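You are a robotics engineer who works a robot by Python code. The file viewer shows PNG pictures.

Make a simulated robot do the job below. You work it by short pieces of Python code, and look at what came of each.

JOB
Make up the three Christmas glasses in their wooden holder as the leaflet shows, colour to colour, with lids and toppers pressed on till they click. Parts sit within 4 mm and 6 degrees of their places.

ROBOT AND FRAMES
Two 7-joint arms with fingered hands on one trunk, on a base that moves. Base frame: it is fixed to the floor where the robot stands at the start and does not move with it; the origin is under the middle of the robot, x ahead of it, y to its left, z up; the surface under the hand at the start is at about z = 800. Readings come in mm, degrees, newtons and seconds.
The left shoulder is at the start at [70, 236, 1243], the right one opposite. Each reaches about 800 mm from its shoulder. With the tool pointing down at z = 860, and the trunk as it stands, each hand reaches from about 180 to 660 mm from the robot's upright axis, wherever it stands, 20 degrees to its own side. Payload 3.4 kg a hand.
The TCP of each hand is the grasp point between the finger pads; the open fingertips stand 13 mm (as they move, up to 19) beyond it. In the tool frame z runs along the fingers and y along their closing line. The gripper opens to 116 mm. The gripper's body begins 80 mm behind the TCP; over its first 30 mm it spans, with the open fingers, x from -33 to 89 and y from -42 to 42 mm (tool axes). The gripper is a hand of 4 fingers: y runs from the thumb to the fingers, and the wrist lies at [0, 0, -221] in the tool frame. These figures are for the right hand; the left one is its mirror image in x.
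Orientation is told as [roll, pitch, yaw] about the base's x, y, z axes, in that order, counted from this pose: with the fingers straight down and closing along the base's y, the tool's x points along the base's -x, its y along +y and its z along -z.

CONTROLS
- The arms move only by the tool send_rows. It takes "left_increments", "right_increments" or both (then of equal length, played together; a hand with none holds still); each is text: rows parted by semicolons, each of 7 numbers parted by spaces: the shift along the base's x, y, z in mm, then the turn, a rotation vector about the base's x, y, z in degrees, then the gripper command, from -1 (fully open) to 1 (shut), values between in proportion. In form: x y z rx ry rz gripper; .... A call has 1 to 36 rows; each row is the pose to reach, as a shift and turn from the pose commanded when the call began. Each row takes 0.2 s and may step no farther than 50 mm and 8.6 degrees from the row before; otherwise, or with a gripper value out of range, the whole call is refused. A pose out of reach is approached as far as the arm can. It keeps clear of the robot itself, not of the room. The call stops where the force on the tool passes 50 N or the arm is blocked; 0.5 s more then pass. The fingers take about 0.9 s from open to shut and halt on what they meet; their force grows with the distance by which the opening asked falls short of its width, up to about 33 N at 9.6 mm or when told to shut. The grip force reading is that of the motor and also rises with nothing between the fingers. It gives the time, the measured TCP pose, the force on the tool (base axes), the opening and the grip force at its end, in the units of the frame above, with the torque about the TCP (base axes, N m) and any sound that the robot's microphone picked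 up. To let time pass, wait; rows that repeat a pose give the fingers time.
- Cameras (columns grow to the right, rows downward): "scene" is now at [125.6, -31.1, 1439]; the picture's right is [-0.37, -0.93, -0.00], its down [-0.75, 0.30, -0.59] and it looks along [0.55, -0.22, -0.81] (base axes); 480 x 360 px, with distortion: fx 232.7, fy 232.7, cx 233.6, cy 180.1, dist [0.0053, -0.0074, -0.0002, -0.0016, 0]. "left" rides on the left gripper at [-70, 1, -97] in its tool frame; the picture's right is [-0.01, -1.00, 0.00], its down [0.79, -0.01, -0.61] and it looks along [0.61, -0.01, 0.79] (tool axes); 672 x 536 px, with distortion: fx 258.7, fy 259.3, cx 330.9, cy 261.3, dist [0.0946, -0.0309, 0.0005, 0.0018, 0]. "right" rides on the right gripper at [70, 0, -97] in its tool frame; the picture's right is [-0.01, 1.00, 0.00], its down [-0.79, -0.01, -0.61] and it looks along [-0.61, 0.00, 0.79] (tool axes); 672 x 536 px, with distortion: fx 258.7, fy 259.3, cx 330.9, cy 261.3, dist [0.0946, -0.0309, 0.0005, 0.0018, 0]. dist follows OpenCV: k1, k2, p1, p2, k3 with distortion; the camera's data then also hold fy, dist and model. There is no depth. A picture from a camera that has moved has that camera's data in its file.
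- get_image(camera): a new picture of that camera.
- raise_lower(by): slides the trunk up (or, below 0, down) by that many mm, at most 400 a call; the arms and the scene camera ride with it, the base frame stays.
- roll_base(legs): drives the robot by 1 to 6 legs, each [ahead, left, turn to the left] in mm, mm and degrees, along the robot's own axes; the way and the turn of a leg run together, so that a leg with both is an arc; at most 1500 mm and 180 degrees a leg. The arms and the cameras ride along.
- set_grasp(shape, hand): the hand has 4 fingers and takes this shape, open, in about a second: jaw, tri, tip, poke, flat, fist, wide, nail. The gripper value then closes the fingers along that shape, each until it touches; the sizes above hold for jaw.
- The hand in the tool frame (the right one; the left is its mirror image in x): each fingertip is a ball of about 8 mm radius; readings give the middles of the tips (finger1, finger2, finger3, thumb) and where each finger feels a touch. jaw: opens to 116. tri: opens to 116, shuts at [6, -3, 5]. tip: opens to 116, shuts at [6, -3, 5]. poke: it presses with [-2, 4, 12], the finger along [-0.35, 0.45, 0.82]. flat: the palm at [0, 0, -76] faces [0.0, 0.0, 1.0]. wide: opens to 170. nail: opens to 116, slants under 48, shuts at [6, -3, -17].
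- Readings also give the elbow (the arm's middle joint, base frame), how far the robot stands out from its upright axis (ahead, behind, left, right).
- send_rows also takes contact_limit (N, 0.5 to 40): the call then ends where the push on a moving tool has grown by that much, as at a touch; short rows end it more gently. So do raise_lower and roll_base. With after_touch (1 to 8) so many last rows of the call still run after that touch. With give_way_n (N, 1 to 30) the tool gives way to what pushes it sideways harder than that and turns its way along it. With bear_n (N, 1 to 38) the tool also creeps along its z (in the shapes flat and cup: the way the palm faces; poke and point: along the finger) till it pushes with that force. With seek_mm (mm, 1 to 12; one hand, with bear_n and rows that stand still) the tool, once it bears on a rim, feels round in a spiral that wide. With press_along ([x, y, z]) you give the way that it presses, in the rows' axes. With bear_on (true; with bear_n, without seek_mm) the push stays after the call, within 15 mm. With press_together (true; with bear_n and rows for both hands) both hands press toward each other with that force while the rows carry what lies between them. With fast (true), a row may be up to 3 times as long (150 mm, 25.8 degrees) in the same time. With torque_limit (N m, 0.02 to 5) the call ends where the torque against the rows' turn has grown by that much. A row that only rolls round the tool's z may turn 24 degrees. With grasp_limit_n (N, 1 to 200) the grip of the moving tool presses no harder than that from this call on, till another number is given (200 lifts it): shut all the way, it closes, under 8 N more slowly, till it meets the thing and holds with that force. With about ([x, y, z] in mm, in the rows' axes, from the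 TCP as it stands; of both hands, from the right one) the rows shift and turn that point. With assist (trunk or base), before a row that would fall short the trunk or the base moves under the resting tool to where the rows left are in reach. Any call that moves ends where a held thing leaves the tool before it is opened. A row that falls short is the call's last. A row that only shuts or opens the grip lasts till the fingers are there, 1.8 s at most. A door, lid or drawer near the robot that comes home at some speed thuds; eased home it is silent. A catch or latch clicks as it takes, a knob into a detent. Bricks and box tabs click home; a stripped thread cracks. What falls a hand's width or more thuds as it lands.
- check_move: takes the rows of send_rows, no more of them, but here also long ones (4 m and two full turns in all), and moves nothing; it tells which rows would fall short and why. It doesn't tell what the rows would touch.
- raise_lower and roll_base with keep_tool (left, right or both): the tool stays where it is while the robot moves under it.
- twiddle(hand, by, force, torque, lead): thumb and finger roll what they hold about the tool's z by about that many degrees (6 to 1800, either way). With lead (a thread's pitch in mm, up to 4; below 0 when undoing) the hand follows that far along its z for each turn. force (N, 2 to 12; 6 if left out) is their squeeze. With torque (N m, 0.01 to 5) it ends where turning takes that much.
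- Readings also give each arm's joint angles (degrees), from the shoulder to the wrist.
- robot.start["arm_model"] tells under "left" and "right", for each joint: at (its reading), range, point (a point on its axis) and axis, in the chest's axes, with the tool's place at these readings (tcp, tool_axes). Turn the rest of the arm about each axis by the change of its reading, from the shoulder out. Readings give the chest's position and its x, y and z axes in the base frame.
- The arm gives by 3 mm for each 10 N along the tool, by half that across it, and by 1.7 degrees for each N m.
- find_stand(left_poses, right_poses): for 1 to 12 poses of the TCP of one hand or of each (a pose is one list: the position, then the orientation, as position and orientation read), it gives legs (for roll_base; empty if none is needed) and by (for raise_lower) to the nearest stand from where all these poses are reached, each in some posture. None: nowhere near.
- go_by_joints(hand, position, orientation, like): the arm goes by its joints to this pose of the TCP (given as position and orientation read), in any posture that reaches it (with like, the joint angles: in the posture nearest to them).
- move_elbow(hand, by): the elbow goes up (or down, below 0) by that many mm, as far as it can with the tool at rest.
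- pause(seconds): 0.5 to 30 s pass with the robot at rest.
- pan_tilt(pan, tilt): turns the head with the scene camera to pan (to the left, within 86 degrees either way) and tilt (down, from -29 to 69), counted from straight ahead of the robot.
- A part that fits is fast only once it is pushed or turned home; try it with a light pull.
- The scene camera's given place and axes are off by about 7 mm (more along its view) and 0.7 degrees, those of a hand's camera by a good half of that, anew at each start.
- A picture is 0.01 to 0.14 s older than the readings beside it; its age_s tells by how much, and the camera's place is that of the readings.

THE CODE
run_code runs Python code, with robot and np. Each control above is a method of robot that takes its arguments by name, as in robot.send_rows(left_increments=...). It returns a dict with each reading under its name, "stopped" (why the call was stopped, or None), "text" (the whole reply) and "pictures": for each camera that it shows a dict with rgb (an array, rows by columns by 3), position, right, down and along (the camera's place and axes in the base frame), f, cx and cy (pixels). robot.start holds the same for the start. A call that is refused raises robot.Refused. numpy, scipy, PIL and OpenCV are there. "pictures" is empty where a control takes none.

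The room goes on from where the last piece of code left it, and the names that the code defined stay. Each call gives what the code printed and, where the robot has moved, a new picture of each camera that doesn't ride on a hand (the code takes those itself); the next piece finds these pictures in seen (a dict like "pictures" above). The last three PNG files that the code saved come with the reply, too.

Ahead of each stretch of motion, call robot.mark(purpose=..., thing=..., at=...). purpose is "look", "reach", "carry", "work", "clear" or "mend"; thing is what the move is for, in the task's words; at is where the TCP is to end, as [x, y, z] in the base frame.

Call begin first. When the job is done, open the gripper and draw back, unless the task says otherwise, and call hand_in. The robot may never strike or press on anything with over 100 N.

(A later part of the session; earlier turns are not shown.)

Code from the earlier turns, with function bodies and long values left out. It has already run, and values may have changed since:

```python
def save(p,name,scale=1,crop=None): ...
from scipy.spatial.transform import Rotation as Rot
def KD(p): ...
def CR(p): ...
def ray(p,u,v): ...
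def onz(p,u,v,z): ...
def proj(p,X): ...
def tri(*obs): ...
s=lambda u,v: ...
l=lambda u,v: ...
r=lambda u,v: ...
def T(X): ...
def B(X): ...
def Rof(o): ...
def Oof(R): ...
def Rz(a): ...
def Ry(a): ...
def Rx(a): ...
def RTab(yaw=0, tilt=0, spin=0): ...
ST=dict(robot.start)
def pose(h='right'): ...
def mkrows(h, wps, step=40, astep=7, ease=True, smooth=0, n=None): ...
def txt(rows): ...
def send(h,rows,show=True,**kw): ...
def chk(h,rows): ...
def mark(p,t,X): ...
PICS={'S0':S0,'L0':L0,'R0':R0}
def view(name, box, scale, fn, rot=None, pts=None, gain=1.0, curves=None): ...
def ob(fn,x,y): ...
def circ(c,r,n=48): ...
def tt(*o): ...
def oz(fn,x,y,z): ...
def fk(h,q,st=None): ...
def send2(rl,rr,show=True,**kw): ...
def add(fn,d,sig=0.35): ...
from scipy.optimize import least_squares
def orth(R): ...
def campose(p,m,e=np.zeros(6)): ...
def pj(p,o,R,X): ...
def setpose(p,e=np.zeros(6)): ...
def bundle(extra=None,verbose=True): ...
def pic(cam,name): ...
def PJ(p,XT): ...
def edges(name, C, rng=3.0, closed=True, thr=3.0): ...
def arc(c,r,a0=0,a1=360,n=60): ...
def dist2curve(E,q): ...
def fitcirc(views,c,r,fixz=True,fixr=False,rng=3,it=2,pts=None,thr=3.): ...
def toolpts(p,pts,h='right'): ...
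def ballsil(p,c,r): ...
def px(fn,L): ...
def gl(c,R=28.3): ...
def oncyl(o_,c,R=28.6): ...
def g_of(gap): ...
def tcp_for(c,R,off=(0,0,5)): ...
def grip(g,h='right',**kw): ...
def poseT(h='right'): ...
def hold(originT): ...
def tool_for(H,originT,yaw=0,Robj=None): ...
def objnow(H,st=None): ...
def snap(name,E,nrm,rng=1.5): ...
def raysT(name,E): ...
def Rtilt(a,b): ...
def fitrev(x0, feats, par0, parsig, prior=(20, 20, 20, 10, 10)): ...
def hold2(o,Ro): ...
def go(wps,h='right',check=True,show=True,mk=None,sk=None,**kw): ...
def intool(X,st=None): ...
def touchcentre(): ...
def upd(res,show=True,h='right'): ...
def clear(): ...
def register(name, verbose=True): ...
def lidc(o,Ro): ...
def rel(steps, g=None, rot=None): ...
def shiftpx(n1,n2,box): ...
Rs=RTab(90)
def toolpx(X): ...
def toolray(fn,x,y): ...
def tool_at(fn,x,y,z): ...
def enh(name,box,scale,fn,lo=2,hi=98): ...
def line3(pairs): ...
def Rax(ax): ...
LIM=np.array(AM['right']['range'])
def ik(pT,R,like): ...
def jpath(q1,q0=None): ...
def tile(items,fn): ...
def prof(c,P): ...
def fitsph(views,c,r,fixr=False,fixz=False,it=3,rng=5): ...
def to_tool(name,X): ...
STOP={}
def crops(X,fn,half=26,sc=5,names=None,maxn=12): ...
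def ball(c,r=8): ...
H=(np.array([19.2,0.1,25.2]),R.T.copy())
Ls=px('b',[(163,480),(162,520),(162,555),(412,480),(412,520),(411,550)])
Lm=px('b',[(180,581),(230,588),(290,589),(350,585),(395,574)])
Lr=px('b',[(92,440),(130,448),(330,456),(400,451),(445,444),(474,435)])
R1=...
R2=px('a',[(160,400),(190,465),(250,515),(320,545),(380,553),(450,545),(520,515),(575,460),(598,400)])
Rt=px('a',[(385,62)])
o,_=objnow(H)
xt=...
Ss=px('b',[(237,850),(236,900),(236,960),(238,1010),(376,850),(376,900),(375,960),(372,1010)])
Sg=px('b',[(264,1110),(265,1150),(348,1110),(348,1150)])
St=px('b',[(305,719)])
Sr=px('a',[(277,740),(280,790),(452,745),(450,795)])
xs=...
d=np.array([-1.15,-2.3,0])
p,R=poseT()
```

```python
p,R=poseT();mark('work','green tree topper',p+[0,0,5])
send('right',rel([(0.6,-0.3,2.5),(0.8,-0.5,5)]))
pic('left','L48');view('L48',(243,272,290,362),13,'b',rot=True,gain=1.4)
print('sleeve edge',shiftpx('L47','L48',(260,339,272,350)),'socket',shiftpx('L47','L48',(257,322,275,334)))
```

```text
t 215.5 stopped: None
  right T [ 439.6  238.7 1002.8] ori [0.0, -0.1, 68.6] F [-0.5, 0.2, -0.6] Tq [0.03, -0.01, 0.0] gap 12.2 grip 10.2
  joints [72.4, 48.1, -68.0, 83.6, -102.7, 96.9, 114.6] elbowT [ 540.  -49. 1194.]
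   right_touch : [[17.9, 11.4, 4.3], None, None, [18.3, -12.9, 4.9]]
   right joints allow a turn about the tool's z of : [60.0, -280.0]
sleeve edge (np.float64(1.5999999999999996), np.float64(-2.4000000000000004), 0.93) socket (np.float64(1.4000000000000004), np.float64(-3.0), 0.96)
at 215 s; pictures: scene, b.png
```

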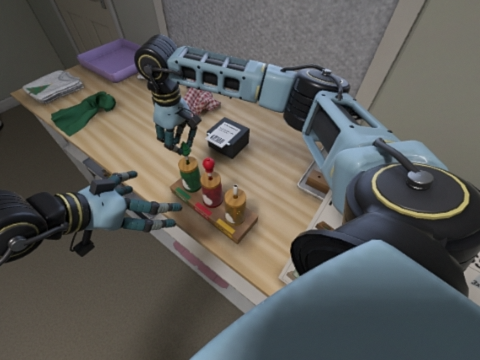

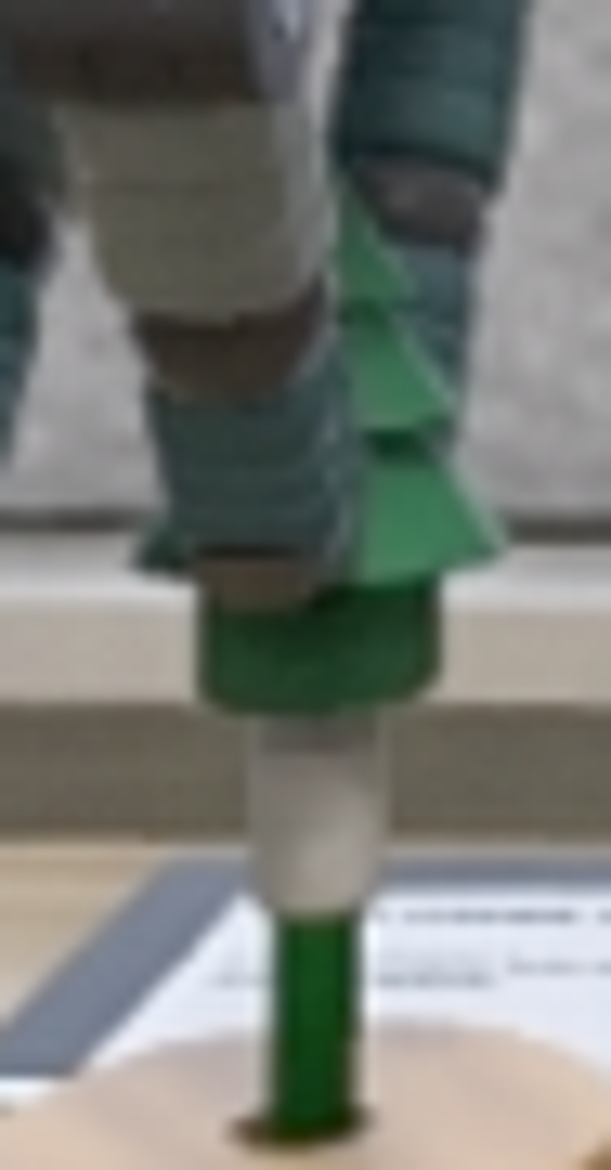

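```python
def clr(q):
    P=T(fk('right',q)[0]);t=np.linspace(0,1,60)[:,None];out=[]
    for a,b in((1,3),(3,5),(5,7)):
        Q=P[a]+(P[b]-P[a])*t;w=np.clip(Q[:,1],-585,-142);out.append(np.linalg.norm(Q-np.c_[0*w+524,w,0*w+1067],axis=1).min())
    return np.round(out)
BB=np.array([933.6,-408.5,803.5])
for yaw,tilt in[(-17,28),(-17,33),(-17,38),(-17,43),(0,35),(10,38)]:
    R_=RTab(yaw,tilt,0);tg=tcp_for(BB+[0,0,26],R_,(19.2,0,4.3))
    for like in([75,125,-120,60,-85,45,-50],[72,100,-90,60,-100,60,0]):
        q=ik(tg,R_,np.array(like,float));P,Rq=fk('right',q)
        print(yaw,tilt,q.round(0),'err',np.linalg.norm(T(P[-1])-tg).round(1),'elbow',T(P[3]).round(0),'wrist',T(P[5]).round(0),'d',np.linalg.norm(P[5]-P[1]).round(0),clr(q))
```

```text
-17 28 [ -13.   71. -139.   11. -110.  -39.  -99.] err 2.3 elbow [ 574. -295. 1147.] wrist [ 845. -381. 1038.] d 580.0 [ 93.  94. 323.]
-17 28 [ 148.  118. -121.   11. -121.   43.   96.] err 2.3 elbow [ 574. -296. 1147.] wrist [ 845. -382. 1038.] d 580.0 [ 93.  94. 323.]
-17 33 [  14.   80. -145.   33. -112.  -26. -117.] err 0.0 elbow [ 592. -261. 1179.] wrist [ 831. -377. 1029.] d 570.0 [125. 131. 310.]
-17 33 [ 135.  128. -121.   33. -123.   41.  112.] err 0.0 elbow [ 546. -342. 1130.] wrist [ 831. -377. 1029.] d 570.0 [ 67.  67. 310.]
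-17 38 [  25.   85. -145.   43. -103.  -16. -137.] err 0.0 elbow [ 597. -258. 1199.] wrist [ 815. -372. 1019.] d 558.0 [142. 148. 295.]
-17 38 [ 139.  136. -112.   43. -141.   41.  117.] err 0.0 elbow [ 523. -352. 1104.] wrist [ 815. -372. 1019.] d 558.0 [ 37.  35. 295.]
-17 43 [  32.   87. -147.   48.  -72.  -11. -172.] err 1.5 elbow [ 598. -258. 1206.] wrist [ 802. -368. 1008.] d 550.0 [148. 151. 285.]
-17 43 [-54.  88. -54.  50. -64.  -8. 172.] err 0.2 elbow [ 597. -269. 1213.] wrist [ 799. -367. 1007.] d 548.0 [154. 155. 282.]
0 35 [ 119.  123. -144.   32.  -66.   27.   79.] err 0.0 elbow [ 552. -355. 1160.] wrist [ 820. -409. 1025.] d 571.0 [ 97.  96. 299.]
0 35 [ 133.  130. -118.   32. -105.   37.   81.] err 0.0 elbow [ 538. -352. 1128.] wrist [ 820. -409. 1025.] d 571.0 [ 63.  63. 299.]
10 38 [ 125.  127. -133.   28.  -65.   31.   55.] err 0.0 elbow [ 543. -358. 1144.] wrist [ 812. -430. 1019.] d 574.0 [ 79.  78. 292.]
10 38 [ 136.  131. -112.   28.  -96.   38.   57.] err 0.0 elbow [ 536. -352. 1123.] wrist [ 812. -430. 1019.] d 574.0 [ 57.  57. 292.]
at 215 s; pictures: none, as the robot has not moved
```

```python
rng=np.random.default_rng(0)
def scan(yaw,tilt,spin=0,off=(19.2,0,4.3),n=40,dz=0):
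    R_=RTab(yaw,tilt,spin);tg=tcp_for(BB+[0,0,26+dz],R_,off);S=[]
    for i in range(n):
        like=rng.uniform(LIM[:,0],LIM[:,1]);q=ik(tg,R_,like);P,Rq=fk('right',q)
        if np.linalg.norm(T(P[-1])-tg)<.5 and Rot.from_matrix(orth(Rq)@R_.T).magnitude()<.005: S.append((clr(q).min(),q,T(P[3])))
    S.sort(key=lambda s:-s[0]);print('--',yaw,tilt,spin,len(S))
    for c,q,e in S[:9]: print(int(c),q.round(0),e.round(0))
    return S
import time;t0=time.time()
S1=scan(-17,38);print(time.time()-t0)
S2=scan(-17,38,180,(-19.2,0,4.3))
```

```text
-- -17 38 0 30
150 [111.  95. 147.  43.  44.  10.  58.] [ 594. -283. 1208.]
149 [ 114.   95.  143.   43. -133.  -10. -124.] [ 594. -281. 1208.]
149 [ 123.   94.  132.   43. -128.  -11. -127.] [ 595. -278. 1207.]
149 [127.  94. 126.  43.  55.  11.  51.] [ 595. -276. 1207.]
148 [ 139.   93.  113.   43. -122.  -12. -130.] [ 595. -274. 1206.]
146 [  -6.   87. -107.   43. -113.  -13. -134.] [ 596. -267. 1203.]
146 [170.  93.  77.  43.  67.  13.  46.] [ 596. -268. 1204.]
146 [170.  93.  77.  43.  67.  13.  46.] [ 596. -268. 1204.]
145 [  10.   86. -126.   43. -108.  -14. -136.] [ 597. -263. 1202.]
7.849452495574951
-- -17 38 180 30
149 [ -66.   85.  -37.   43.   47.   10. -124.] [ 594. -281. 1208.]
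149 [ -66.   85.  -37.   43.   46.   10. -123.] [ 594. -281. 1208.]
147 [ 146.   93.  104.   43.   60.   12. -131.] [ 596. -272. 1205.]
147 [ 155.   93.   94.   43. -117.  -12.   48.] [ 596. -270. 1205.]
147 [ 162.   93.   86.   43.   65.   13. -133.] [ 596. -269. 1204.]
147 [ -23.   87.  -88.   43. -117.  -12.   47.] [ 596. -270. 1205.]
146 [ -14.   87.  -98.   43. -115.  -13.   47.] [ 596. -268. 1204.]
146 [ 170.   93.   77.   43. -114.  -13.   46.] [ 596. -268. 1204.]
143 [  21.   85. -140.   43. -105.  -15.   43.] [ 597. -260. 1200.]
at 215 s; pictures: none, as the robot has not moved
```

```python
q0=ik(np.array([445.,240,1058]),Rs,np.array(ST['right_joint angles']));print(q0.round(0))
def clrs(q):
    P=T(fk('right',q)[0]);t=np.linspace(0,1,200)[:,None];out=[]
    for a,b in((1,3),(3,5)):
        Q=P[a]+(P[b]-P[a])*t;w=np.clip(Q[:,1],-585,-142);out.append(np.linalg.norm(Q-np.c_[0*w+524,w,0*w+1067],axis=1).min())
    return np.array(out)
def best(seed,cmin=125,spin=0,off=(19.2,0,4.3),dz=0):
    def f(x):
        q=x[:7];R_=RTab(x[7],x[8],spin);tg=tcp_for(BB+[0,0,26+dz],R_,off);P,Rq=fk('right',q)
        return np.r_[(P[-1]-B(tg))*5,Rot.from_matrix(orth(Rq)@R_.T).as_rotvec(degrees=True)*20,(q-q0)*.05,np.maximum(0,cmin-clrs(q))*2,max(0,38-q[3])*2,max(0,20-q[5])*2,np.maximum(0,q-LIM[:,1]+15)*2,np.maximum(0,LIM[:,0]+15-q)*2]
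    s=least_squares(f,seed);return s.x,s.cost
for seed in([10,86,-126,43,20,20,110,-30,36],[-20,86,-90,43,0,20,130,-35,36],[100,110,-130,43,-40,30,100,-17,38],[40,70,-120,43,-20,25,150,-45,38]):
    x_,c=best(np.array(seed,float));print(x_.round(0),round(c),clrs(x_[:7]).round(0),T(fk('right',x_[:7])[0][3]).round(0))
```

```text
[  78.   48.  -66.   82. -100.  103.  114.]
[ -8.  85. -93.  37. -36.  19. 157. -40.  39.] 38 [138. 144.] [ 595. -262. 1193.]
[ -8.  85. -93.  37. -36.  19. 157. -40.  39.] 38 [138. 144.] [ 595. -262. 1193.]
[ 106.  120. -148.   47. -108.   21.  151.  -18.   40.] 701 [125. 118.] [ 556. -362. 1188.]
[ -8.  85. -93.  37. -36.  19. 157. -40.  39.] 38 [138. 144.] [ 595. -262. 1193.]
at 215 s; pictures: none, as the robot has not moved
```

```python
Rb=RTab(-35,38,0);tgb=tcp_for(BB+[0,0,26],Rb,(19.2,0,4.3));print(tgb)
zt=T(Rb[:,2]);hv=tgb-zt*30+[0,0,32];print(hv)
qg=ik(tgb,Rb,np.array([-8,85,-93,37,-36,19,157.]));print(qg.round(0),clr(qg))
for like in([-8,85,-93,45,-36,19,150.],[20,85,-120,45,-36,25,140.],[0,80,-90,50,-50,30,150.]):
    q1=ik(hv,Rb,np.array(like));print(q1.round(0),clr(q1))
    jpath(q1,q0);print([int(clr(q0+(q1-q0)*t).min()) for t in np.linspace(0,1,9)])
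```

```text
[ 943.83 -415.66  844.71]
[ 928.7  -405.07  900.35]
[-13.  86. -89.  38. -22.  16. 141.] [141. 147. 312.]
[ -9. 102. -94.  60. -35.  11. 153.] [199. 205. 293.]
0.0 tcp [ 445.  240. 1058.] wrist [ 445.  240. 1279.] elbow [ 539.  -43. 1214.] [-0. -0. 69.]
0.12 tcp [468. 203. 955.] wrist [ 506.  224. 1172.] elbow [ 557.  -76. 1184.] [ 8.  8. 55.]
0.25 tcp [498. 146. 867.] wrist [ 564.  176. 1076.] elbow [ 572. -115. 1166.] [11. 16. 39.]
0.38 tcp [540.  73. 795.] wrist [619. 101. 999.] elbow [ 583. -155. 1161.] [ 8. 21. 20.]
0.5 tcp [596. -15. 744.] wrist [669.   8. 951.] elbow [ 592. -192. 1167.] [ 1. 20. -1.]
0.62 tcp [ 667. -116.  721.] wrist [715. -93. 936.] elbow [ 597. -223. 1185.] [ -6.  12. -21.]
0.75 tcp [ 751. -225.  736.] wrist [ 755. -189.  954.] elbow [ 601. -244. 1211.] [ -9.  -1. -36.]
0.88 tcp [ 841. -327.  795.] wrist [ 789. -271. 1003.] elbow [ 602. -254. 1243.] [ -7. -19. -47.]
1.0 tcp [ 929. -405.  900.] wrist [ 817. -327. 1075.] elbow [ 600. -251. 1275.] [ -0. -38. -56.]
[168, 134, 111, 98, 98, 117, 140, 169, 199]
[   5.  103. -102.   60.  -49.   12.  163.] [200. 205. 293.]
0.0 tcp [ 445.  240. 1058.] wrist [ 445.  240. 1279.] elbow [ 539.  -43. 1214.] [-0. -0. 69.]
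0.12 tcp [477. 208. 961.] wrist [ 505.  225. 1180.] elbow [ 557.  -75. 1189.] [ 6.  6. 54.]
0.25 tcp [516. 156. 875.] wrist [ 564.  182. 1090.] elbow [ 572. -112. 1173.] [ 7. 12. 38.]
0.38 tcp [564.  85. 805.] wrist [ 620.  113. 1017.] elbow [ 584. -149. 1168.] [ 4. 16. 19.]
0.5 tcp [623.  -2. 755.] wrist [672.  25. 969.] elbow [ 593. -186. 1174.] [-2. 14. -1.]
0.62 tcp [ 693. -104.  732.] wrist [719. -73. 950.] elbow [ 598. -218. 1190.] [ -8.   7. -19.]
0.75 tcp [ 771. -213.  746.] wrist [ 759. -170.  963.] elbow [ 601. -242. 1214.] [-10.  -5. -34.]
0.88 tcp [ 851. -318.  801.] wrist [ 792. -258. 1006.] elbow [ 601. -258. 1244.] [ -8. -21. -46.]
1.0 tcp [ 929. -405.  900.] wrist [ 817. -327. 1075.] elbow [ 598. -263. 1277.] [  0. -38. -56.]
[168, 138, 118, 107, 105, 121, 143, 171, 200]
[ -1. 102. -98.  60. -43.  11. 158.] [199. 205. 293.]
0.0 tcp [ 445.  240. 1058.] wrist [ 445.  240. 1279.] elbow [ 539.  -43. 1214.] [-0. -0. 69.]
0.12 tcp [473. 205. 958.] wrist [ 506.  225. 1176.] elbow [ 557.  -76. 1186.] [ 7.  7. 55.]
0.25 tcp [508. 151. 871.] wrist [ 564.  179. 1083.] elbow [ 572. -113. 1170.] [ 9. 14. 38.]
0.38 tcp [553.  79. 799.] wrist [ 620.  107. 1008.] elbow [ 584. -152. 1164.] [ 6. 18. 19.]
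0.5 tcp [610.  -9. 749.] wrist [671.  17. 960.] elbow [ 592. -189. 1171.] [-1. 17. -1.]
0.62 tcp [ 680. -110.  726.] wrist [717. -82. 943.] elbow [ 598. -220. 1187.] [ -7.  10. -20.]
0.75 tcp [ 761. -219.  740.] wrist [ 756. -179.  958.] elbow [ 601. -243. 1212.] [-10.  -4. -35.]
0.88 tcp [ 846. -323.  798.] wrist [ 790. -264. 1004.] elbow [ 601. -256. 1243.] [ -8. -20. -47.]
1.0 tcp [ 929. -405.  900.] wrist [ 817. -327. 1075.] elbow [ 599. -257. 1276.] [ -0. -38. -56.]
[168, 136, 114, 103, 101, 119, 141, 170, 199]
at 215 s; pictures: none, as the robot has not moved
```

```python
def jac(q):
    P,Rq=fk('right',q);J=np.zeros((6,7))
    for i in range(7):
        d=np.zeros(7);d[i]=.01;P2,R2_=fk('right',q+d);J[:3,i]=(P2[-1]-P[-1])/.01;J[3:,i]=Rot.from_matrix(orth(R2_)@orth(Rq).T).as_rotvec(degrees=True)/.01*4
    return J,P,orth(Rq)
def simrows(q,wps,n=12,show=True,k=0,qr=None):
    q=np.array(q,float);P,Rq=fk('right',q);p0=T(P[-1]);R0_=orth(Rq);mn=999
    for w in wps:
        p1=np.array(w[0],float);R1_=w[1];rv=Rot.from_matrix(R1_@R0_.T).as_rotvec()
        m=max(3,int(max(np.linalg.norm(p1-p0)/n,np.degrees(np.linalg.norm(rv))/3)))
        for t in np.arange(1,m+1)/m:
            pt=B(p0+(p1-p0)*t);Rt=Rot.from_rotvec(rv*t).as_matrix()@R0_
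            for it in range(2):
                J,P,Rq=jac(q);e=np.r_[pt-P[-1],Rot.from_matrix(Rt@Rq.T).as_rotvec(degrees=True)*4]
                Jp=J.T@np.linalg.inv(J@J.T+1e-3*np.eye(6));dq=Jp@e
                if k and it==0: dq+=(np.eye(7)-Jp@J)@(qr-q)*k
                q=np.clip(q+dq,LIM[:,0],LIM[:,1])
            mn=min(mn,clr(q).min())
        p0,R0_=p1,R1_
        if show: P=fk('right',q)[0];print('  ',p1.round(0),q.round(0),'err',np.linalg.norm(T(P[-1])-p1).round(0),'elbow',T(P[3]).round(0),clr(q),mn)
    return q
print('seen 75.6,127.3,-123.1,98.4,-85.9,44.7,48.8');simrows([72,135.4,-111.7,104.6,-84.6,53.7,47.1],[((704,-250,828.5),Rs)])
print('seen 74.8,47.4,-67.4,82.6,-101.9,99.4,114.3');simrows([72.7,132.4,-116.2,102.7,-85.4,49.6,48.0],[((706,-250,925),Rs),((720,-30,1040),Rs),((540,240,1055),Rs),((441,242,1024),Rs)])
for n,p in PICS.items():
    if n[0]=='R' and 'st' in p: print(n,T(p['st']['right_position']).round(0),np.round(p['st']['right_orientation']),np.round(p['st']['right_joint angles']),T(p['st']['right_elbow']).round(0))
```

```text
seen 75.6,127.3,-123.1,98.4,-85.9,44.7,48.8
   [ 704. -250.  828.] [  77.  127. -124.   98.  -86.   45.   49.] err 0.0 elbow [ 540. -393. 1263.] [194. 132. 181.] 132.0
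seen 74.8,47.4,-67.4,82.6,-101.9,99.4,114.3
   [ 706. -250.  925.] [  69.  138. -105.  107.  -82.   58.   47.] err 0.0 elbow [ 507. -419. 1303.] [230. 175. 182.] 152.0
   [ 720.  -30. 1040.] [ 66. 108. -71.  95. -83.  86.  70.] err 0.0 elbow [ 588. -304. 1278.] [202. 221. 226.] 152.0
   [ 540.  240. 1055.] [  78.   52.  -65.   70. -102.  102.   98.] err 0.0 elbow [ 552.  -59. 1218.] [165. 175. 382.] 152.0
   [ 441.  242. 1024.] [  74.   47.  -66.   82. -103.  100.  114.] err 0.0 elbow [ 537.  -44. 1199.] [157. 165. 393.] 152.0
R1 [ 569. -248. 1170.] [  0.   0. -22.] [ 94.  75. -68.  92. -88. 116. 129.] [ 333. -396. 1263.]
R2 [ 579.  120. 1170.] [ 0.  0. 39.] [ 94.  75. -68.  92. -88. 116. 129.] [ 599. -156. 1260.]
R3 [ 866. -296. 1006.] [ 0. -0. 44.] [ 86. 119. -94.  54. -84.  85.  42.] [ 565. -359. 1250.]
R4 [ 868. -290.  894.] [-0.  0. 44.] [  99.  113. -123.   46.  -75.   70.   39.] [ 580. -334. 1214.]
R4b [ 868. -290.  894.] [-0.  0. 44.] [  99.  113. -123.   46.  -75.   70.   39.] [ 580. -334. 1214.]
R5 [ 903. -257.  894.] [-6. -2. 44.] [ 106.  105. -133.   38.  -72.   65.   39.] [ 592. -297. 1209.]
R6 [ 903. -256.  894.] [-5. -2. 44.] [ 107.  104. -134.   37.  -71.   64.   39.] [ 591. -299. 1210.]
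R7 [440. 226. 940.] [-5. -2. 65.] [  75.   51.  -84.   89. -105.   85.  125.] [ 544.  -58. 1200.]
R8 [441. 227. 903.] [-3. -0. 66.] [  72.   49.  -84.   83. -104.   81.  120.] [ 543.  -53. 1184.]
R9 [ 791. -100.  984.] [  0.   0. 149.] [ 75. 110. -88.  81. -83.  79. -27.] [ 584. -322. 1260.]
R10 [ 792. -102.  894.] [  0.   0. 148.] [  71.  104. -101.   76.  -77.   63.  -29.] [ 594. -294. 1252.]
R11 [ 790. -101.  894.] [  0.   0. 148.] [  70.  105. -101.   77.  -78.   62.  -29.] [ 594. -296. 1252.]
R12 [437. 135. 939.] [-0. -0. 72.] [  69.   67.  -80.  110. -102.   84.  123.] [ 587. -131. 1201.]
R13 [ 862. -394.  980.] [-2. -0. 37.] [  87.  125. -102.   48.  -80.   78.   36.] [ 550. -385. 1246.]
R14 [ 866. -403.  894.] [-2. -1. 36.] [ 106.  119. -123.   34.  -78.   70.   30.] [ 560. -356. 1200.]
R15 [ 863. -398.  895.] [-2. -1. 36.] [ 104.  120. -123.   36.  -78.   70.   31.] [ 562. -360. 1204.]
R16 [433.  47. 942.] [-2. -1. 71.] [  47.   82.  -63.  132. -107.   83.  130.] [ 602. -198. 1213.]
R17 [ 785. -278.  900.] [  0.  -0. 103.] [  75.  127. -111.   82.  -74.   59.   -4.] [ 543. -389. 1269.]
R18 [ 783. -275.  821.] [ -0.   0. 104.] [  86.  119. -131.   73.  -72.   48.   -6.] [ 563. -366. 1239.]
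R19 [ 784. -276.  822.] [ -0.   0. 104.] [  86.  119. -131.   73.  -72.   48.   -6.] [ 564. -364. 1238.]
R20 [440. 223. 960.] [ 0.  0. 68.] [  64.   50.  -64.   87. -107.   94.  116.] [ 543.  -66. 1169.]
R21 [ 738. -401.  899.] [-0.  0. 74.] [  54.  135. -122.   86.  -45.   41.   -1.] [ 519. -401. 1336.]
R22 [ 735. -401.  821.] [ 0. -0. 74.] [  66.  126. -137.   78.  -42.   34.   -3.] [ 542. -389. 1278.]
R23 [438. 134. 960.] [ 0. -0. 71.] [-44. 134.  20. 112. -68.  51. 119.] [ 537.  -89. 1366.]
R24 [ 875. -184.  894.] [  0.  -7. -18.] [ 21. 103. -79.  57. -42.  48. 110.] [ 600. -265. 1274.]
R25 [ 883. -184.  821.] [  0.  -6. -19.] [ 19.  87. -81.  40. -38.  47. 103.] [ 605. -242. 1204.]
R26 [432.  44. 958.] [ 0. -4. 70.] [-22. 126.  -2. 135. -85.  45. 132.] [ 562. -167. 1381.]
R27 [ 708.  -88. 1021.] [ 0. -0. 69.] [ 28. 129. -61. 104. -59.  60.  59.] [ 549. -311. 1385.]
R28 [708. -81. 957.] [ 0.  0. 69.] [ 23. 122. -64. 103. -64.  52.  62.] [ 568. -286. 1357.]
R29 [712. -67. 958.] [ 0.  0. 69.] [ 22. 119. -60. 101. -64.  54.  64.] [ 570. -283. 1352.]
R30 [710. -67. 957.] [ 0.  0. 69.] [ 22. 119. -60. 101. -64.  54.  64.] [ 570. -283. 1352.]
R31 [ 440.  242. 1101.] [-0.  0. 69.] [-49. 143.  40.  80. -54.  77. 107.] [ 501.  -54. 1376.]
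R32 [ 441.  241. 1077.] [ 0.  0. 69.] [-51. 143.  39.  81. -55.  74. 107.] [ 505.  -52. 1370.]
R33 [440. 245. 973.] [ 0.  0. 69.] [-62. 144.  37.  81. -59.  61. 109.] [ 503.  -25. 1333.]
R34 [439. 242. 976.] [-0.  0. 69.] [-62. 144.  37.  82. -59.  61. 109.] [ 504.  -26. 1332.]
R35 [ 712. -113.  957.] [-0. -0. 68.] [ -49.   49.   63.  105. -114.  101.   60.] [ 536. -362. 1128.]
R36 [ 712. -113.  957.] [-0. -0. 68.] [ -67.   54.   69.  105. -104.   91.   64.] [ 551. -375. 1179.]
R37 [ 712. -112.  957.] [-0. -0. 68.] [ -65.   54.   68.  105. -104.   92.   64.] [ 548. -373. 1174.]
R38 [ 430.   64. 1099.] [ 0.  0. 68.] [-50. 101.  63. 128. -77.  96. 130.] [ 602. -188. 1284.]
R39 [ 434.   65. 1074.] [ 2. -0. 68.] [-44. 100.  53. 128. -78.  91. 128.] [ 600. -196. 1277.]
R40 [434.  64. 974.] [ 0. -0. 68.] [-50. 103.  38. 128. -91.  74. 130.] [ 598. -181. 1276.]
R41 [ 713. -158.  957.] [ 0.  0. 69.] [ 72. 128. -94. 107. -85.  70.  60.] [ 541. -389. 1282.]
R42 [ 434.  153. 1099.] [-0.  0. 68.] [ 77.  62. -61. 107. -91. 109. 126.] [ 578. -105. 1227.]
R43 [ 440.  154. 1076.] [ 1.  0. 68.] [ 75.  63. -62. 106. -92. 105. 124.] [ 579. -107. 1220.]
R44 [438. 155. 974.] [ 1.  0. 68.] [  64.   64.  -67.  106. -100.   92.  123.] [ 578. -118. 1190.]
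R45 [ 800. -188.  889.] [-0.  0. 69.] [  67.  114. -105.   79.  -72.   58.   40.] [ 579. -340. 1266.]
R46 [ 799. -187.  835.] [-0.  0. 69.] [  73.  106. -119.   71.  -66.   49.   37.] [ 586. -311. 1247.]
R47 [ 798. -185.  832.] [-0.  0. 69.] [  73.  106. -120.   71.  -66.   49.   37.] [ 588. -308. 1246.]
R48 [ 798. -185.  832.] [-0.  0. 69.] [  73.  106. -120.   71.  -66.   49.   37.] [ 588. -308. 1246.]
R49 [ 442.  152. 1026.] [-0.  0. 69.] [ 69.  64. -64. 108. -97.  99. 124.] [ 581. -116. 1205.]
R50 [ 438.  152. 1001.] [-0.  0. 69.] [ 66.  64. -66. 108. -99.  96. 124.] [ 580. -119. 1198.]
R51 [ 439.  152. 1005.] [-0.  0. 69.] [ 66.  64. -65. 108. -99.  96. 124.] [ 582. -118. 1197.]
R52 [ 705. -255.  890.] [ 0.  0. 69.] [  72.  135. -112.  105.  -85.   54.   47.] [ 516. -418. 1290.]
R53 [ 705. -255.  890.] [ 0.  0. 69.] [  72.  135. -112.  105.  -85.   54.   47.] [ 516. -418. 1290.]
R54 [ 704. -250.  829.] [ 0.  0. 69.] [  76.  127. -123.   98.  -86.   45.   49.] [ 539. -398. 1266.]
R55 [ 704. -255.  828.] [ 0.  0. 69.] [  76.  128. -123.   98.  -86.   44.   48.] [ 539. -396. 1264.]
R56 [ 704. -255.  828.] [ 0.  0. 69.] [  76.  128. -123.   98.  -86.   44.   48.] [ 539. -396. 1264.]
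R57 [ 703. -255.  863.] [ 0.  0. 69.] [  73.  132. -116.  103.  -85.   50.   48.] [ 526. -407. 1276.]
R58 [ 441.  242. 1024.] [ 0.  0. 69.] [  75.   47.  -67.   83. -102.   99.  114.] [ 540.  -47. 1198.]
R59 [ 439.  240. 1012.] [ 0.  0. 69.] [  74.   48.  -68.   83. -102.   98.  115.] [ 539.  -50. 1196.]
R60 [439. 241. 999.] [-0.  0. 69.] [  72.   48.  -68.   83. -103.   97.  114.] [ 537.  -50. 1191.]
at 215 s; pictures: none, as the robot has not moved
```

```python
qn=np.array(ST['right_joint angles'])
for yaw,tilt in[(-17,35),(-30,36),(-5,38)]:
  for mid in[(740,-30,1060),(800,0,1000)]:
    Rb=RTab(yaw,tilt,0);tgb=tcp_for(BB+[0,0,26],Rb,(19.2,0,4.3));hv=tgb-T(Rb[:,2])*25+[0,0,35]
    print(yaw,tilt,mid)
    simrows(qn,[((442,240,1050),Rs),((560,225,1060),RTab(75,3)),(mid,RTab(30,15)),((880,-300,980),RTab(yaw+8,tilt-5)),(hv,Rb),(tgb,Rb)],n=20)
```

```text
-17 35 (740, -30, 1060)
   [ 442.  240. 1050.] [  77.   48.  -66.   82. -101.  103.  114.] err 0.0 elbow [ 538.  -43. 1211.] [166. 175. 391.] 157.0
   [ 560.  225. 1060.] [  77.   58.  -64.   76. -102.  100.  112.] err 0.0 elbow [ 568.  -85. 1220.] [161. 169. 368.] 157.0
   [ 740.  -30. 1060.] [ 67. 117. -71. 105. -91.  75. 134.] err 0.0 elbow [ 571. -339. 1292.] [212. 230. 233.] 157.0
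   [ 880. -300.  980.] [  72.  134. -103.   89. -103.   45.  148.] err 0.0 elbow [ 521. -409. 1293.] [220. 202. 268.] 157.0
   [ 933. -408.  900.] [  89.  125. -128.   58.  -97.   30.  139.] err 0.0 elbow [ 546. -386. 1230.] [164. 153. 287.] 153.0
   [ 946. -412.  844.] [ 115.  120. -147.   38.  -90.   27.  124.] err 1.0 elbow [ 558. -350. 1171.] [110. 108. 304.] 108.0
-17 35 (800, 0, 1000)
   [ 442.  240. 1050.] [  77.   48.  -66.   82. -101.  103.  114.] err 0.0 elbow [ 538.  -43. 1211.] [166. 175. 391.] 157.0
   [ 560.  225. 1060.] [  77.   58.  -64.   76. -102.  100.  112.] err 0.0 elbow [ 568.  -85. 1220.] [161. 169. 368.] 157.0
   [ 800.    0. 1000.] [ 60. 104. -74.  86. -91.  66. 127.] err 0.0 elbow [ 594. -284. 1272.] [197. 217. 283.] 157.0
   [ 880. -300.  980.] [  61.  133. -102.   89.  -97.   38.  150.] err 0.0 elbow [ 528. -392. 1321.] [236. 218. 268.] 157.0
   [ 933. -408.  900.] [  80.  121. -131.   58.  -87.   24.  139.] err 0.0 elbow [ 556. -373. 1247.] [180. 168. 287.] 157.0
   [ 946. -412.  844.] [ 111.  117. -147.   38.  -82.   25.  124.] err 30.0 elbow [ 564. -346. 1183.] [122. 121. 309.] 121.0
-30 36 (740, -30, 1060)
   [ 442.  240. 1050.] [  77.   48.  -66.   82. -101.  103.  114.] err 0.0 elbow [ 538.  -43. 1211.] [166. 175. 391.] 157.0
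   [ 560.  225. 1060.] [  77.   58.  -64.   76. -102.  100.  112.] err 0.0 elbow [ 568.  -85. 1220.] [161. 169. 368.] 157.0
   [ 740.  -30. 1060.] [ 67. 117. -71. 105. -91.  75. 134.] err 0.0 elbow [ 571. -339. 1292.] [212. 230. 233.] 157.0
   [ 880. -300.  980.] [  68.  131. -101.   89. -108.   51.  166.] err 0.0 elbow [ 534. -394. 1298.] [221. 208. 271.] 157.0
   [ 932. -408.  899.] [  83.  119. -130.   58. -102.   34.  162.] err 0.0 elbow [ 562. -364. 1240.] [174. 167. 296.] 157.0
   [ 945. -415.  844.] [ 112.  115. -147.   39.  -96.   30.  151.] err 42.0 elbow [ 571. -335. 1186.] [127. 127. 318.] 127.0
-30 36 (800, 0, 1000)
   [ 442.  240. 1050.] [  77.   48.  -66.   82. -101.  103.  114.] err 0.0 elbow [ 538.  -43. 1211.] [166. 175. 391.] 157.0
   [ 560.  225. 1060.] [  77.   58.  -64.   76. -102.  100.  112.] err 0.0 elbow [ 568.  -85. 1220.] [161. 169. 368.] 157.0
   [ 800.    0. 1000.] [ 60. 104. -74.  86. -91.  66. 127.] err 0.0 elbow [ 594. -284. 1272.] [197. 217. 283.] 157.0
   [ 880. -300.  980.] [  58.  129.  -99.   89. -102.   45.  168.] err 0.0 elbow [ 539. -377. 1322.] [234. 222. 271.] 157.0
   [ 932. -408.  899.] [  73.  115. -131.   58.  -92.   28.  163.] err 0.0 elbow [ 571. -347. 1256.] [186. 181. 296.] 157.0
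   [ 945. -415.  844.] [  97.  111. -147.   44.  -84.   26.  153.] err 45.0 elbow [ 576. -333. 1211.] [150. 150. 315.] 150.0
-5 38 (740, -30, 1060)
   [ 442.  240. 1050.] [  77.   48.  -66.   82. -101.  103.  114.] err 0.0 elbow [ 538.  -43. 1211.] [166. 175. 391.] 157.0
   [ 560.  225. 1060.] [  77.   58.  -64.   76. -102.  100.  112.] err 0.0 elbow [ 568.  -85. 1220.] [161. 169. 368.] 157.0
   [ 740.  -30. 1060.] [ 67. 117. -71. 105. -91.  75. 134.] err 0.0 elbow [ 571. -339. 1292.] [212. 230. 233.] 157.0
   [ 880. -300.  980.] [  75.  138. -105.   91. -102.   38.  133.] err 0.0 elbow [ 505. -425. 1285.] [217. 190. 255.] 157.0
   [ 931. -408.  899.] [  94.  131. -126.   60.  -95.   25.  119.] err 0.0 elbow [ 526. -408. 1217.] [150. 133. 271.] 133.0
   [ 946. -410.  845.] [ 116.  127. -138.   41.  -88.   24.  101.] err 0.0 elbow [ 541. -371. 1160.] [ 95.  91. 290.] 91.0
-5 38 (800, 0, 1000)
   [ 442.  240. 1050.] [  77.   48.  -66.   82. -101.  103.  114.] err 0.0 elbow [ 538.  -43. 1211.] [166. 175. 391.] 157.0
   [ 560.  225. 1060.] [  77.   58.  -64.   76. -102.  100.  112.] err 0.0 elbow [ 568.  -85. 1220.] [161. 169. 368.] 157.0
   [ 800.    0. 1000.] [ 60. 104. -74.  86. -91.  66. 127.] err 0.0 elbow [ 594. -284. 1272.] [197. 217. 283.] 157.0
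   [ 880. -300.  980.] [  64.  136. -105.   91.  -96.   31.  135.] err 0.0 elbow [ 515. -407. 1317.] [236. 208. 255.] 157.0
   [ 931. -408.  899.] [  87.  128. -130.   60.  -85.   19.  119.] err 0.0 elbow [ 536. -398. 1235.] [169. 149. 271.] 149.0
   [ 946. -410.  845.] [ 113.  124. -143.   41.  -79.   21.  101.] err 0.0 elbow [ 546. -368. 1169.] [105. 100. 290.] 100.0
at 215 s; pictures: none, as the robot has not moved
```

```python
for yaw,tilt in[(-17,35),(-25,35)]:
  Rb=RTab(yaw,tilt,0);tgb=tcp_for(BB+[0,0,26],Rb,(19.2,0,4.3));hv=tgb-T(Rb[:,2])*25+[0,0,30]
  for mids in[[((800,30,960),RTab(30,10)),((900,-200,890),RTab(0,22))],[((780,60,930),RTab(30,10)),((870,-200,880),RTab(-5,25))],[((820,30,960),RTab(30,5)),((900,-200,900),RTab(-10,12))]]:
    print(yaw,tilt)
    simrows(qn,[((442,240,1050),Rs),((560,225,1050),RTab(75,3))]+mids+[(hv,Rb),(tgb,Rb)],n=15)
```

```text
-17 35
   [ 442.  240. 1050.] [  77.   48.  -66.   82. -101.  103.  114.] err 0.0 elbow [ 538.  -43. 1211.] [166. 175. 391.] 157.0
   [ 560.  225. 1050.] [  76.   59.  -64.   77. -102.   99.  112.] err 0.0 elbow [ 569.  -86. 1217.] [158. 166. 367.] 157.0
   [800.  30. 960.] [ 57.  93. -71.  73. -90.  68. 124.] err 0.0 elbow [ 603. -238. 1245.] [178. 195. 302.] 155.0
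   [ 900. -200.  890.] [  50.  107. -102.   68.  -73.   33.  133.] err 0.0 elbow [ 591. -297. 1275.] [199. 204. 294.] 155.0
   [ 933. -408.  895.] [  64.  113. -135.   58.  -58.   14.  130.] err 0.0 elbow [ 575. -339. 1266.] [194. 187. 287.] 155.0
   [ 946. -412.  844.] [  92.  112. -147.   44.  -57.   18.  121.] err 55.0 elbow [ 574. -339. 1218.] [156. 155. 309.] 155.0
-17 35
   [ 442.  240. 1050.] [  77.   48.  -66.   82. -101.  103.  114.] err 0.0 elbow [ 538.  -43. 1211.] [166. 175. 391.] 157.0
   [ 560.  225. 1050.] [  76.   59.  -64.   77. -102.   99.  112.] err 0.0 elbow [ 569.  -86. 1217.] [158. 166. 367.] 157.0
   [780.  60. 930.] [ 54.  87. -70.  72. -93.  66. 129.] err 0.0 elbow [ 604. -216. 1229.] [167. 181. 298.] 154.0
   [ 870. -200.  880.] [ 42. 110. -98.  81. -92.  28. 161.] err 0.0 elbow [ 587. -300. 1293.] [211. 198. 253.] 154.0
   [ 933. -408.  895.] [  67.  114. -135.   58.  -65.   16.  133.] err 0.0 elbow [ 572. -345. 1263.] [192. 184. 287.] 154.0
   [ 946. -412.  844.] [  97.  113. -147.   43.  -63.   19.  122.] err 56.0 elbow [ 572. -341. 1210.] [148. 147. 311.] 147.0
-17 35
   [ 442.  240. 1050.] [  77.   48.  -66.   82. -101.  103.  114.] err 0.0 elbow [ 538.  -43. 1211.] [166. 175. 391.] 157.0
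   [ 560.  225. 1050.] [  76.   59.  -64.   77. -102.   99.  112.] err 0.0 elbow [ 569.  -86. 1217.] [158. 166. 367.] 157.0
   [820.  30. 960.] [ 58.  85. -68.  57. -89.  76. 114.] err 0.0 elbow [ 603. -205. 1228.] [165. 179. 332.] 155.0
   [ 900. -200.  900.] [ 46. 101. -96.  53. -58.  49. 127.] err 0.0 elbow [ 598. -273. 1260.] [188. 204. 334.] 155.0
   [ 933. -408.  895.] [  58.  111. -135.   58.  -45.   12.  122.] err 0.0 elbow [ 580. -328. 1270.] [196. 191. 287.] 155.0
   [ 946. -412.  844.] [  78.  110. -147.   48.  -44.   15.  116.] err 40.0 elbow [ 577. -336. 1239.] [173. 171. 299.] 155.0
-25 35
   [ 442.  240. 1050.] [  77.   48.  -66.   82. -101.  103.  114.] err 0.0 elbow [ 538.  -43. 1211.] [166. 175. 391.] 157.0
   [ 560.  225. 1050.] [  76.   59.  -64.   77. -102.   99.  112.] err 0.0 elbow [ 569.  -86. 1217.] [158. 166. 367.] 157.0
   [800.  30. 960.] [ 57.  93. -71.  73. -90.  68. 124.] err 0.0 elbow [ 603. -238. 1245.] [178. 195. 302.] 155.0
   [ 900. -200.  890.] [  50.  107. -102.   68.  -73.   33.  133.] err 0.0 elbow [ 591. -297. 1275.] [199. 204. 294.] 155.0
   [ 933. -408.  895.] [  54.  108. -132.   57.  -60.   16.  145.] err 0.0 elbow [ 584. -317. 1269.] [195. 194. 294.] 155.0
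   [ 946. -414.  844.] [  54.  109. -129.   53.  -59.   17.  142.] err 82.0 elbow [ 583. -319. 1272.] [198. 202. 309.] 155.0
-25 35
   [ 442.  240. 1050.] [  77.   48.  -66.   82. -101.  103.  114.] err 0.0 elbow [ 538.  -43. 1211.] [166. 175. 391.] 157.0
   [ 560.  225. 1050.] [  76.   59.  -64.   77. -102.   99.  112.] err 0.0 elbow [ 569.  -86. 1217.] [158. 166. 367.] 157.0
   [780.  60. 930.] [ 54.  87. -70.  72. -93.  66. 129.] err 0.0 elbow [ 604. -216. 1229.] [167. 181. 298.] 154.0
   [ 870. -200.  880.] [ 42. 110. -98.  81. -92.  28. 161.] err 0.0 elbow [ 587. -300. 1293.] [211. 198. 253.] 154.0
   [ 933. -408.  895.] [  58.  109. -133.   57.  -65.   17.  147.] err 0.0 elbow [ 582. -323. 1267.] [194. 192. 294.] 154.0
   [ 946. -414.  844.] [  67.  109. -140.   51.  -61.   18.  141.] err 57.0 elbow [ 581. -328. 1254.] [185. 185. 303.] 154.0
-25 35
   [ 442.  240. 1050.] [  77.   48.  -66.   82. -101.  103.  114.] err 0.0 elbow [ 538.  -43. 1211.] [166. 175. 391.] 157.0
   [ 560.  225. 1050.] [  76.   59.  -64.   77. -102.   99.  112.] err 0.0 elbow [ 569.  -86. 1217.] [158. 166. 367.] 157.0
   [820.  30. 960.] [ 58.  85. -68.  57. -89.  76. 114.] err 0.0 elbow [ 603. -205. 1228.] [165. 179. 332.] 155.0
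   [ 900. -200.  900.] [ 46. 101. -96.  53. -58.  49. 127.] err 0.0 elbow [ 598. -273. 1260.] [188. 204. 334.] 155.0
   [ 933. -408.  895.] [  46.  106. -130.   57.  -48.   13.  138.] err 0.0 elbow [ 588. -306. 1271.] [196. 197. 294.] 155.0
   [ 946. -414.  844.] [ 19. 113. -88.  60. -75.  15. 153.] err 232.0 elbow [ 586. -277. 1321.] [226. 252. 342.] 155.0
at 215 s; pictures: none, as the robot has not moved
```

```python
for yaw,tilt in[(-25,33),(-30,34)]:
  Rb=RTab(yaw,tilt,0);tgb=tcp_for(BB+[0,0,26],Rb,(19.2,0,4.3));hv=tgb-T(Rb[:,2])*25+[0,0,30]
  for mid in[((860,-130,1000),RTab(10,15)),((860,-180,1030),RTab(0,22))]:
    print('==',yaw,tilt,mid[0])
    qm=simrows(qn,[((442,240,1050),Rs),((560,225,1055),RTab(75,3)),mid],n=20)
    q1=ik(hv,Rb,np.array([-5,98,-95,52,-30,15,130.]));print(q1.round(0));jpath(q1,qm);print([int(clr(qm+(q1-qm)*t).min()) for t in np.linspace(0,1,9)])
    simrows(q1,[(tgb,Rb),(tgb+[-8,3,40],Rb)],n=6)
```

```text
== -25 33 (860, -130, 1000)
   [ 442.  240. 1050.] [  77.   48.  -66.   82. -101.  103.  114.] err 0.0 elbow [ 538.  -43. 1211.] [166. 175. 391.] 157.0
   [ 560.  225. 1055.] [  76.   59.  -64.   76. -102.   99.  112.] err 0.0 elbow [ 568.  -85. 1218.] [160. 168. 368.] 157.0
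   [ 860. -130. 1000.] [ 63. 115. -84.  79. -85.  62. 129.] err 0.0 elbow [ 577. -329. 1289.] [209. 227. 308.] 157.0
[  29.  102. -124.   54.   -8.   14.  109.]
0.0 tcp [ 860. -130. 1000.] wrist [ 804. -140. 1214.] elbow [ 577. -329. 1289.] [  0. -15. -11.]
0.12 tcp [ 852. -141.  960.] wrist [ 811. -156. 1178.] elbow [ 580. -321. 1288.] [  2. -11. -14.]
0.25 tcp [ 849. -159.  927.] wrist [ 816. -177. 1145.] elbow [ 583. -313. 1287.] [  4.  -9. -19.]
0.38 tcp [ 851. -185.  900.] wrist [ 819. -203. 1119.] elbow [ 586. -307. 1285.] [  5.  -8. -24.]
0.5 tcp [ 860. -219.  880.] wrist [ 822. -232. 1098.] elbow [ 589. -300. 1282.] [  5.  -9. -29.]
0.62 tcp [ 874. -259.  868.] wrist [ 823. -264. 1084.] elbow [ 591. -295. 1279.] [  4. -13. -34.]
0.75 tcp [ 891. -306.  866.] wrist [ 823. -296. 1076.] elbow [ 592. -290. 1275.] [  3. -18. -39.]
0.88 tcp [ 912. -357.  874.] wrist [ 824. -328. 1075.] elbow [ 594. -287. 1271.] [  2. -25. -43.]
1.0 tcp [ 934. -409.  895.] wrist [ 824. -358. 1080.] elbow [ 595. -284. 1267.] [ -0. -33. -46.]
[209, 209, 207, 206, 204, 202, 199, 196, 193]
   [ 946. -414.  844.] [  44.   89. -147.   43.   37.   19.   84.] err 74.0 elbow [ 599. -257. 1213.] [154. 162. 311.] 154.0
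   [ 938. -411.  884.] [  34.   98. -132.   49.    1.   16.  103.] err 0.0 elbow [ 597. -280. 1250.] [182. 189. 305.] 140.0
== -25 33 (860, -180, 1030)
   [ 442.  240. 1050.] [  77.   48.  -66.   82. -101.  103.  114.] err 0.0 elbow [ 538.  -43. 1211.] [166. 175. 391.] 157.0
   [ 560.  225. 1055.] [  76.   59.  -64.   76. -102.   99.  112.] err 0.0 elbow [ 568.  -85. 1218.] [160. 168. 368.] 157.0
   [ 860. -180. 1030.] [ 67. 126. -85.  90. -94.  62. 142.] err 0.0 elbow [ 550. -372. 1301.] [221. 232. 298.] 157.0
[  29.  102. -124.   54.   -8.   14.  109.]
0.0 tcp [ 860. -180. 1030.] wrist [ 777. -180. 1235.] elbow [ 550. -372. 1301.] [  0. -22. -21.]
0.12 tcp [ 850. -182.  986.] wrist [ 789. -189. 1199.] elbow [ 558. -358. 1303.] [  2. -16. -23.]
0.25 tcp [ 844. -193.  949.] wrist [ 799. -204. 1165.] elbow [ 566. -344. 1303.] [  4. -12. -25.]
0.38 tcp [ 845. -212.  918.] wrist [ 806. -225. 1136.] elbow [ 573. -331. 1301.] [  5. -10. -29.]
0.5 tcp [ 852. -239.  895.] wrist [ 811. -249. 1112.] elbow [ 579. -319. 1297.] [  5. -10. -34.]
0.62 tcp [ 867. -274.  879.] wrist [ 815. -277. 1095.] elbow [ 585. -308. 1291.] [  4. -13. -38.]
0.75 tcp [ 886. -316.  873.] wrist [ 818. -305. 1084.] elbow [ 589. -298. 1284.] [  3. -18. -42.]
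0.88 tcp [ 909. -362.  878.] wrist [ 821. -332. 1079.] elbow [ 592. -290. 1276.] [  2. -25. -45.]
1.0 tcp [ 934. -409.  895.] wrist [ 824. -358. 1080.] elbow [ 595. -284. 1267.] [ -0. -33. -46.]
[221, 221, 219, 217, 214, 210, 205, 200, 193]
   [ 946. -414.  844.] [  44.   89. -147.   43.   37.   19.   84.] err 74.0 elbow [ 599. -257. 1213.] [154. 162. 311.] 154.0
   [ 938. -411.  884.] [  34.   98. -132.   49.    1.   16.  103.] err 0.0 elbow [ 597. -280. 1250.] [182. 189. 305.] 140.0
== -30 34 (860, -130, 1000)
   [ 442.  240. 1050.] [  77.   48.  -66.   82. -101.  103.  114.] err 0.0 elbow [ 538.  -43. 1211.] [166. 175. 391.] 157.0
   [ 560.  225. 1055.] [  76.   59.  -64.   76. -102.   99.  112.] err 0.0 elbow [ 568.  -85. 1218.] [160. 168. 368.] 157.0
   [ 860. -130. 1000.] [ 63. 115. -84.  79. -85.  62. 129.] err 0.0 elbow [ 577. -329. 1289.] [209. 227. 308.] 157.0
[  12.  100. -112.   54.  -10.   14.  120.]
0.0 tcp [ 860. -130. 1000.] wrist [ 804. -140. 1214.] elbow [ 577. -329. 1289.] [  0. -15. -11.]
0.12 tcp [ 853. -140.  962.] wrist [ 811. -152. 1179.] elbow [ 581. -318. 1291.] [  2. -11. -15.]
0.25 tcp [ 851. -159.  930.] wrist [ 816. -170. 1148.] elbow [ 585. -308. 1291.] [  3.  -9. -20.]
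0.38 tcp [ 854. -185.  903.] wrist [ 820. -194. 1121.] elbow [ 588. -299. 1290.] [  3.  -9. -25.]
0.5 tcp [ 862. -219.  883.] wrist [ 822. -221. 1100.] elbow [ 591. -290. 1287.] [  2. -10. -31.]
0.62 tcp [ 875. -259.  870.] wrist [ 824. -252. 1085.] elbow [ 594. -283. 1283.] [  2. -14. -37.]
0.75 tcp [ 892. -306.  867.] wrist [ 825. -284. 1077.] elbow [ 596. -277. 1278.] [  1. -19. -43.]
0.88 tcp [ 912. -357.  875.] wrist [ 825. -316. 1074.] elbow [ 597. -272. 1272.] [  0. -26. -47.]
1.0 tcp [ 933. -408.  895.] wrist [ 826. -346. 1078.] elbow [ 598. -269. 1266.] [ -0. -34. -51.]
[209, 210, 210, 209, 207, 204, 201, 197, 192]
   [ 945. -415.  844.] [  10.   82. -129.   33.   26.   21.  103.] err 0.0 elbow [ 594. -260. 1184.] [130. 136. 317.] 130.0
   [ 937. -412.  884.] [  21.   97. -121.   50.   -7.   15.  118.] err 0.0 elbow [ 599. -271. 1249.] [181. 190. 306.] 130.0
== -30 34 (860, -180, 1030)
   [ 442.  240. 1050.] [  77.   48.  -66.   82. -101.  103.  114.] err 0.0 elbow [ 538.  -43. 1211.] [166. 175. 391.] 157.0
   [ 560.  225. 1055.] [  76.   59.  -64.   76. -102.   99.  112.] err 0.0 elbow [ 568.  -85. 1218.] [160. 168. 368.] 157.0
   [ 860. -180. 1030.] [ 67. 126. -85.  90. -94.  62. 142.] err 0.0 elbow [ 550. -372. 1301.] [221. 232. 298.] 157.0
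[  12.  100. -112.   54.  -10.   14.  120.]
0.0 tcp [ 860. -180. 1030.] wrist [ 777. -180. 1235.] elbow [ 550. -372. 1301.] [  0. -22. -21.]
0.12 tcp [ 852. -181.  990.] wrist [ 789. -185. 1202.] elbow [ 559. -355. 1307.] [  1. -16. -23.]
0.25 tcp [ 848. -191.  955.] wrist [ 799. -196. 1171.] elbow [ 568. -338. 1310.] [  2. -13. -26.]
0.38 tcp [ 850. -210.  925.] wrist [ 807. -214. 1143.] elbow [ 576. -321. 1309.] [  3. -11. -31.]
0.5 tcp [ 858. -237.  902.] wrist [ 813. -236. 1119.] elbow [ 582. -306. 1305.] [  3. -11. -36.]
0.62 tcp [ 872. -272.  886.] wrist [ 818. -262. 1100.] elbow [ 588. -293. 1298.] [  2. -14. -40.]
0.75 tcp [ 890. -313.  878.] wrist [ 821. -290. 1087.] elbow [ 593. -283. 1289.] [  1. -19. -45.]
0.88 tcp [ 911. -360.  881.] wrist [ 824. -318. 1080.] elbow [ 596. -274. 1278.] [  1. -26. -49.]
1.0 tcp [ 933. -408.  895.] wrist [ 826. -346. 1078.] elbow [ 598. -269. 1266.] [ -0. -34. -51.]
[221, 223, 223, 221, 218, 214, 208, 200, 192]
   [ 945. -415.  844.] [  10.   82. -129.   33.   26.   21.  103.] err 0.0 elbow [ 594. -260. 1184.] [130. 136. 317.] 130.0
   [ 937. -412.  884.] [  21.   97. -121.   50.   -7.   15.  118.] err 0.0 elbow [ 599. -271. 1249.] [181. 190. 306.] 130.0
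at 215 s; pictures: none, as the robot has not moved
```

```python
for a,b in[('R21','R22'),('R17','R18'),('R13','R14'),('R24','R25'),('R4','R5')]:
    sa,sb=PICS[a]['st'],PICS[b]['st'];print(a,b,'seen',np.round(sb['right_joint angles']))
    simrows(sa['right_joint angles'],[(T(sb['right_position']),Rof(sb['right_orientation']))],n=8)
Rb=RTab(-14,35,0);tgb=tcp_for(BB+[0,0,26],Rb,(19.2,0,4.3));hv=tgb-T(Rb[:,2])*25+[0,0,30]
W=[((442,240,1048),Rs),((560,222,1058),RTab(75,3)),((740,-30,1055),RTab(32,15)),((880,-300,975),RTab(-6,30)),(hv,Rb)]
qb=simrows(qn,W+[(tgb,Rb)],n=10)
```

```text
R21 R22 seen [  66.  126. -137.   78.  -42.   34.   -3.]
   [ 735. -401.  821.] [  69.  125. -138.   76.  -43.   35.   -3.] err 0.0 elbow [ 542. -389. 1278.] [206. 147. 212.] 147.0
R17 R18 seen [  86.  119. -131.   73.  -72.   48.   -6.]
   [ 783. -275.  821.] [  85.  118. -131.   72.  -70.   48.   -7.] err 0.0 elbow [ 564. -361. 1236.] [171. 153. 260.] 153.0
R13 R14 seen [ 106.  119. -123.   34.  -78.   70.   30.]
   [ 866. -403.  894.] [ 110.  117. -125.   28.  -80.   72.   27.] err 0.0 elbow [ 568. -343. 1194.] [133. 134. 335.] 133.0
R24 R25 seen [ 19.  87. -81.  40. -38.  47. 103.]
   [ 883. -184.  821.] [ 20.  84. -82.  34. -37.  49. 102.] err 0.0 elbow [ 599. -231. 1195.] [139. 148. 335.] 139.0
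R4 R5 seen [ 106.  105. -133.   38.  -72.   65.   39.]
   [ 903. -257.  894.] [ 111.  103. -140.   35.  -70.   64.   37.] err 0.0 elbow [ 592. -287. 1209.] [150. 157. 360.] 150.0
   [ 442.  240. 1048.] [  77.   48.  -66.   82. -101.  102.  114.] err 0.0 elbow [ 538.  -43. 1210.] [165. 174. 391.] 155.0
   [ 560.  222. 1058.] [  76.   59.  -64.   77. -101.  100.  113.] err 0.0 elbow [ 570.  -88. 1219.] [160. 168. 365.] 155.0
   [ 740.  -30. 1055.] [ 67. 117. -72. 105. -91.  74. 132.] err 0.0 elbow [ 571. -340. 1292.] [212. 229. 232.] 155.0
   [ 880. -300.  975.] [  73.  135. -104.   89. -102.   43.  144.] err 0.0 elbow [ 520. -411. 1290.] [218. 198. 265.] 155.0
   [ 933. -408.  895.] [  92.  126. -128.   57.  -96.   29.  133.] err 0.0 elbow [ 543. -389. 1224.] [158. 146. 285.] 146.0
   [ 946. -412.  844.] [ 116.  121. -145.   37.  -90.   27.  117.] err 0.0 elbow [ 555. -354. 1168.] [105. 104. 302.] 104.0
at 215 s; pictures: none, as the robot has not moved
```

```python
p,R=poseT();d=np.array([0,0.5,-3.2])
mark('clear','green tree topper',p+[0,0,45])
rows=np.vstack([rel([d*.6,d]),rel([d],g=g_of(44)),rel([d+[0,0,z] for z in(8,26,44,50)],g=g_of(44))])
send('right',rows)
pic('left','L49');view('L49',(190,240,480,490),3.6,'b',rot=True,gain=1.3)
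```

```text
t 218.8 stopped: None
  right T [ 441.1  239.6 1049.3] ori [0.0, -0.1, 68.6] F [-0.5, 1.3, -0.4] Tq [0.01, -0.01, 0.0] gap 44.6 grip 0.0
  joints [76.8, 47.8, -66.1, 83.6, -100.6, 102.6, 115.0] elbowT [ 541.  -47. 1212.]
   right joints allow a turn about the tool's z of : [60.0, -280.0]
at 219 s; pictures: scene, b.png
```

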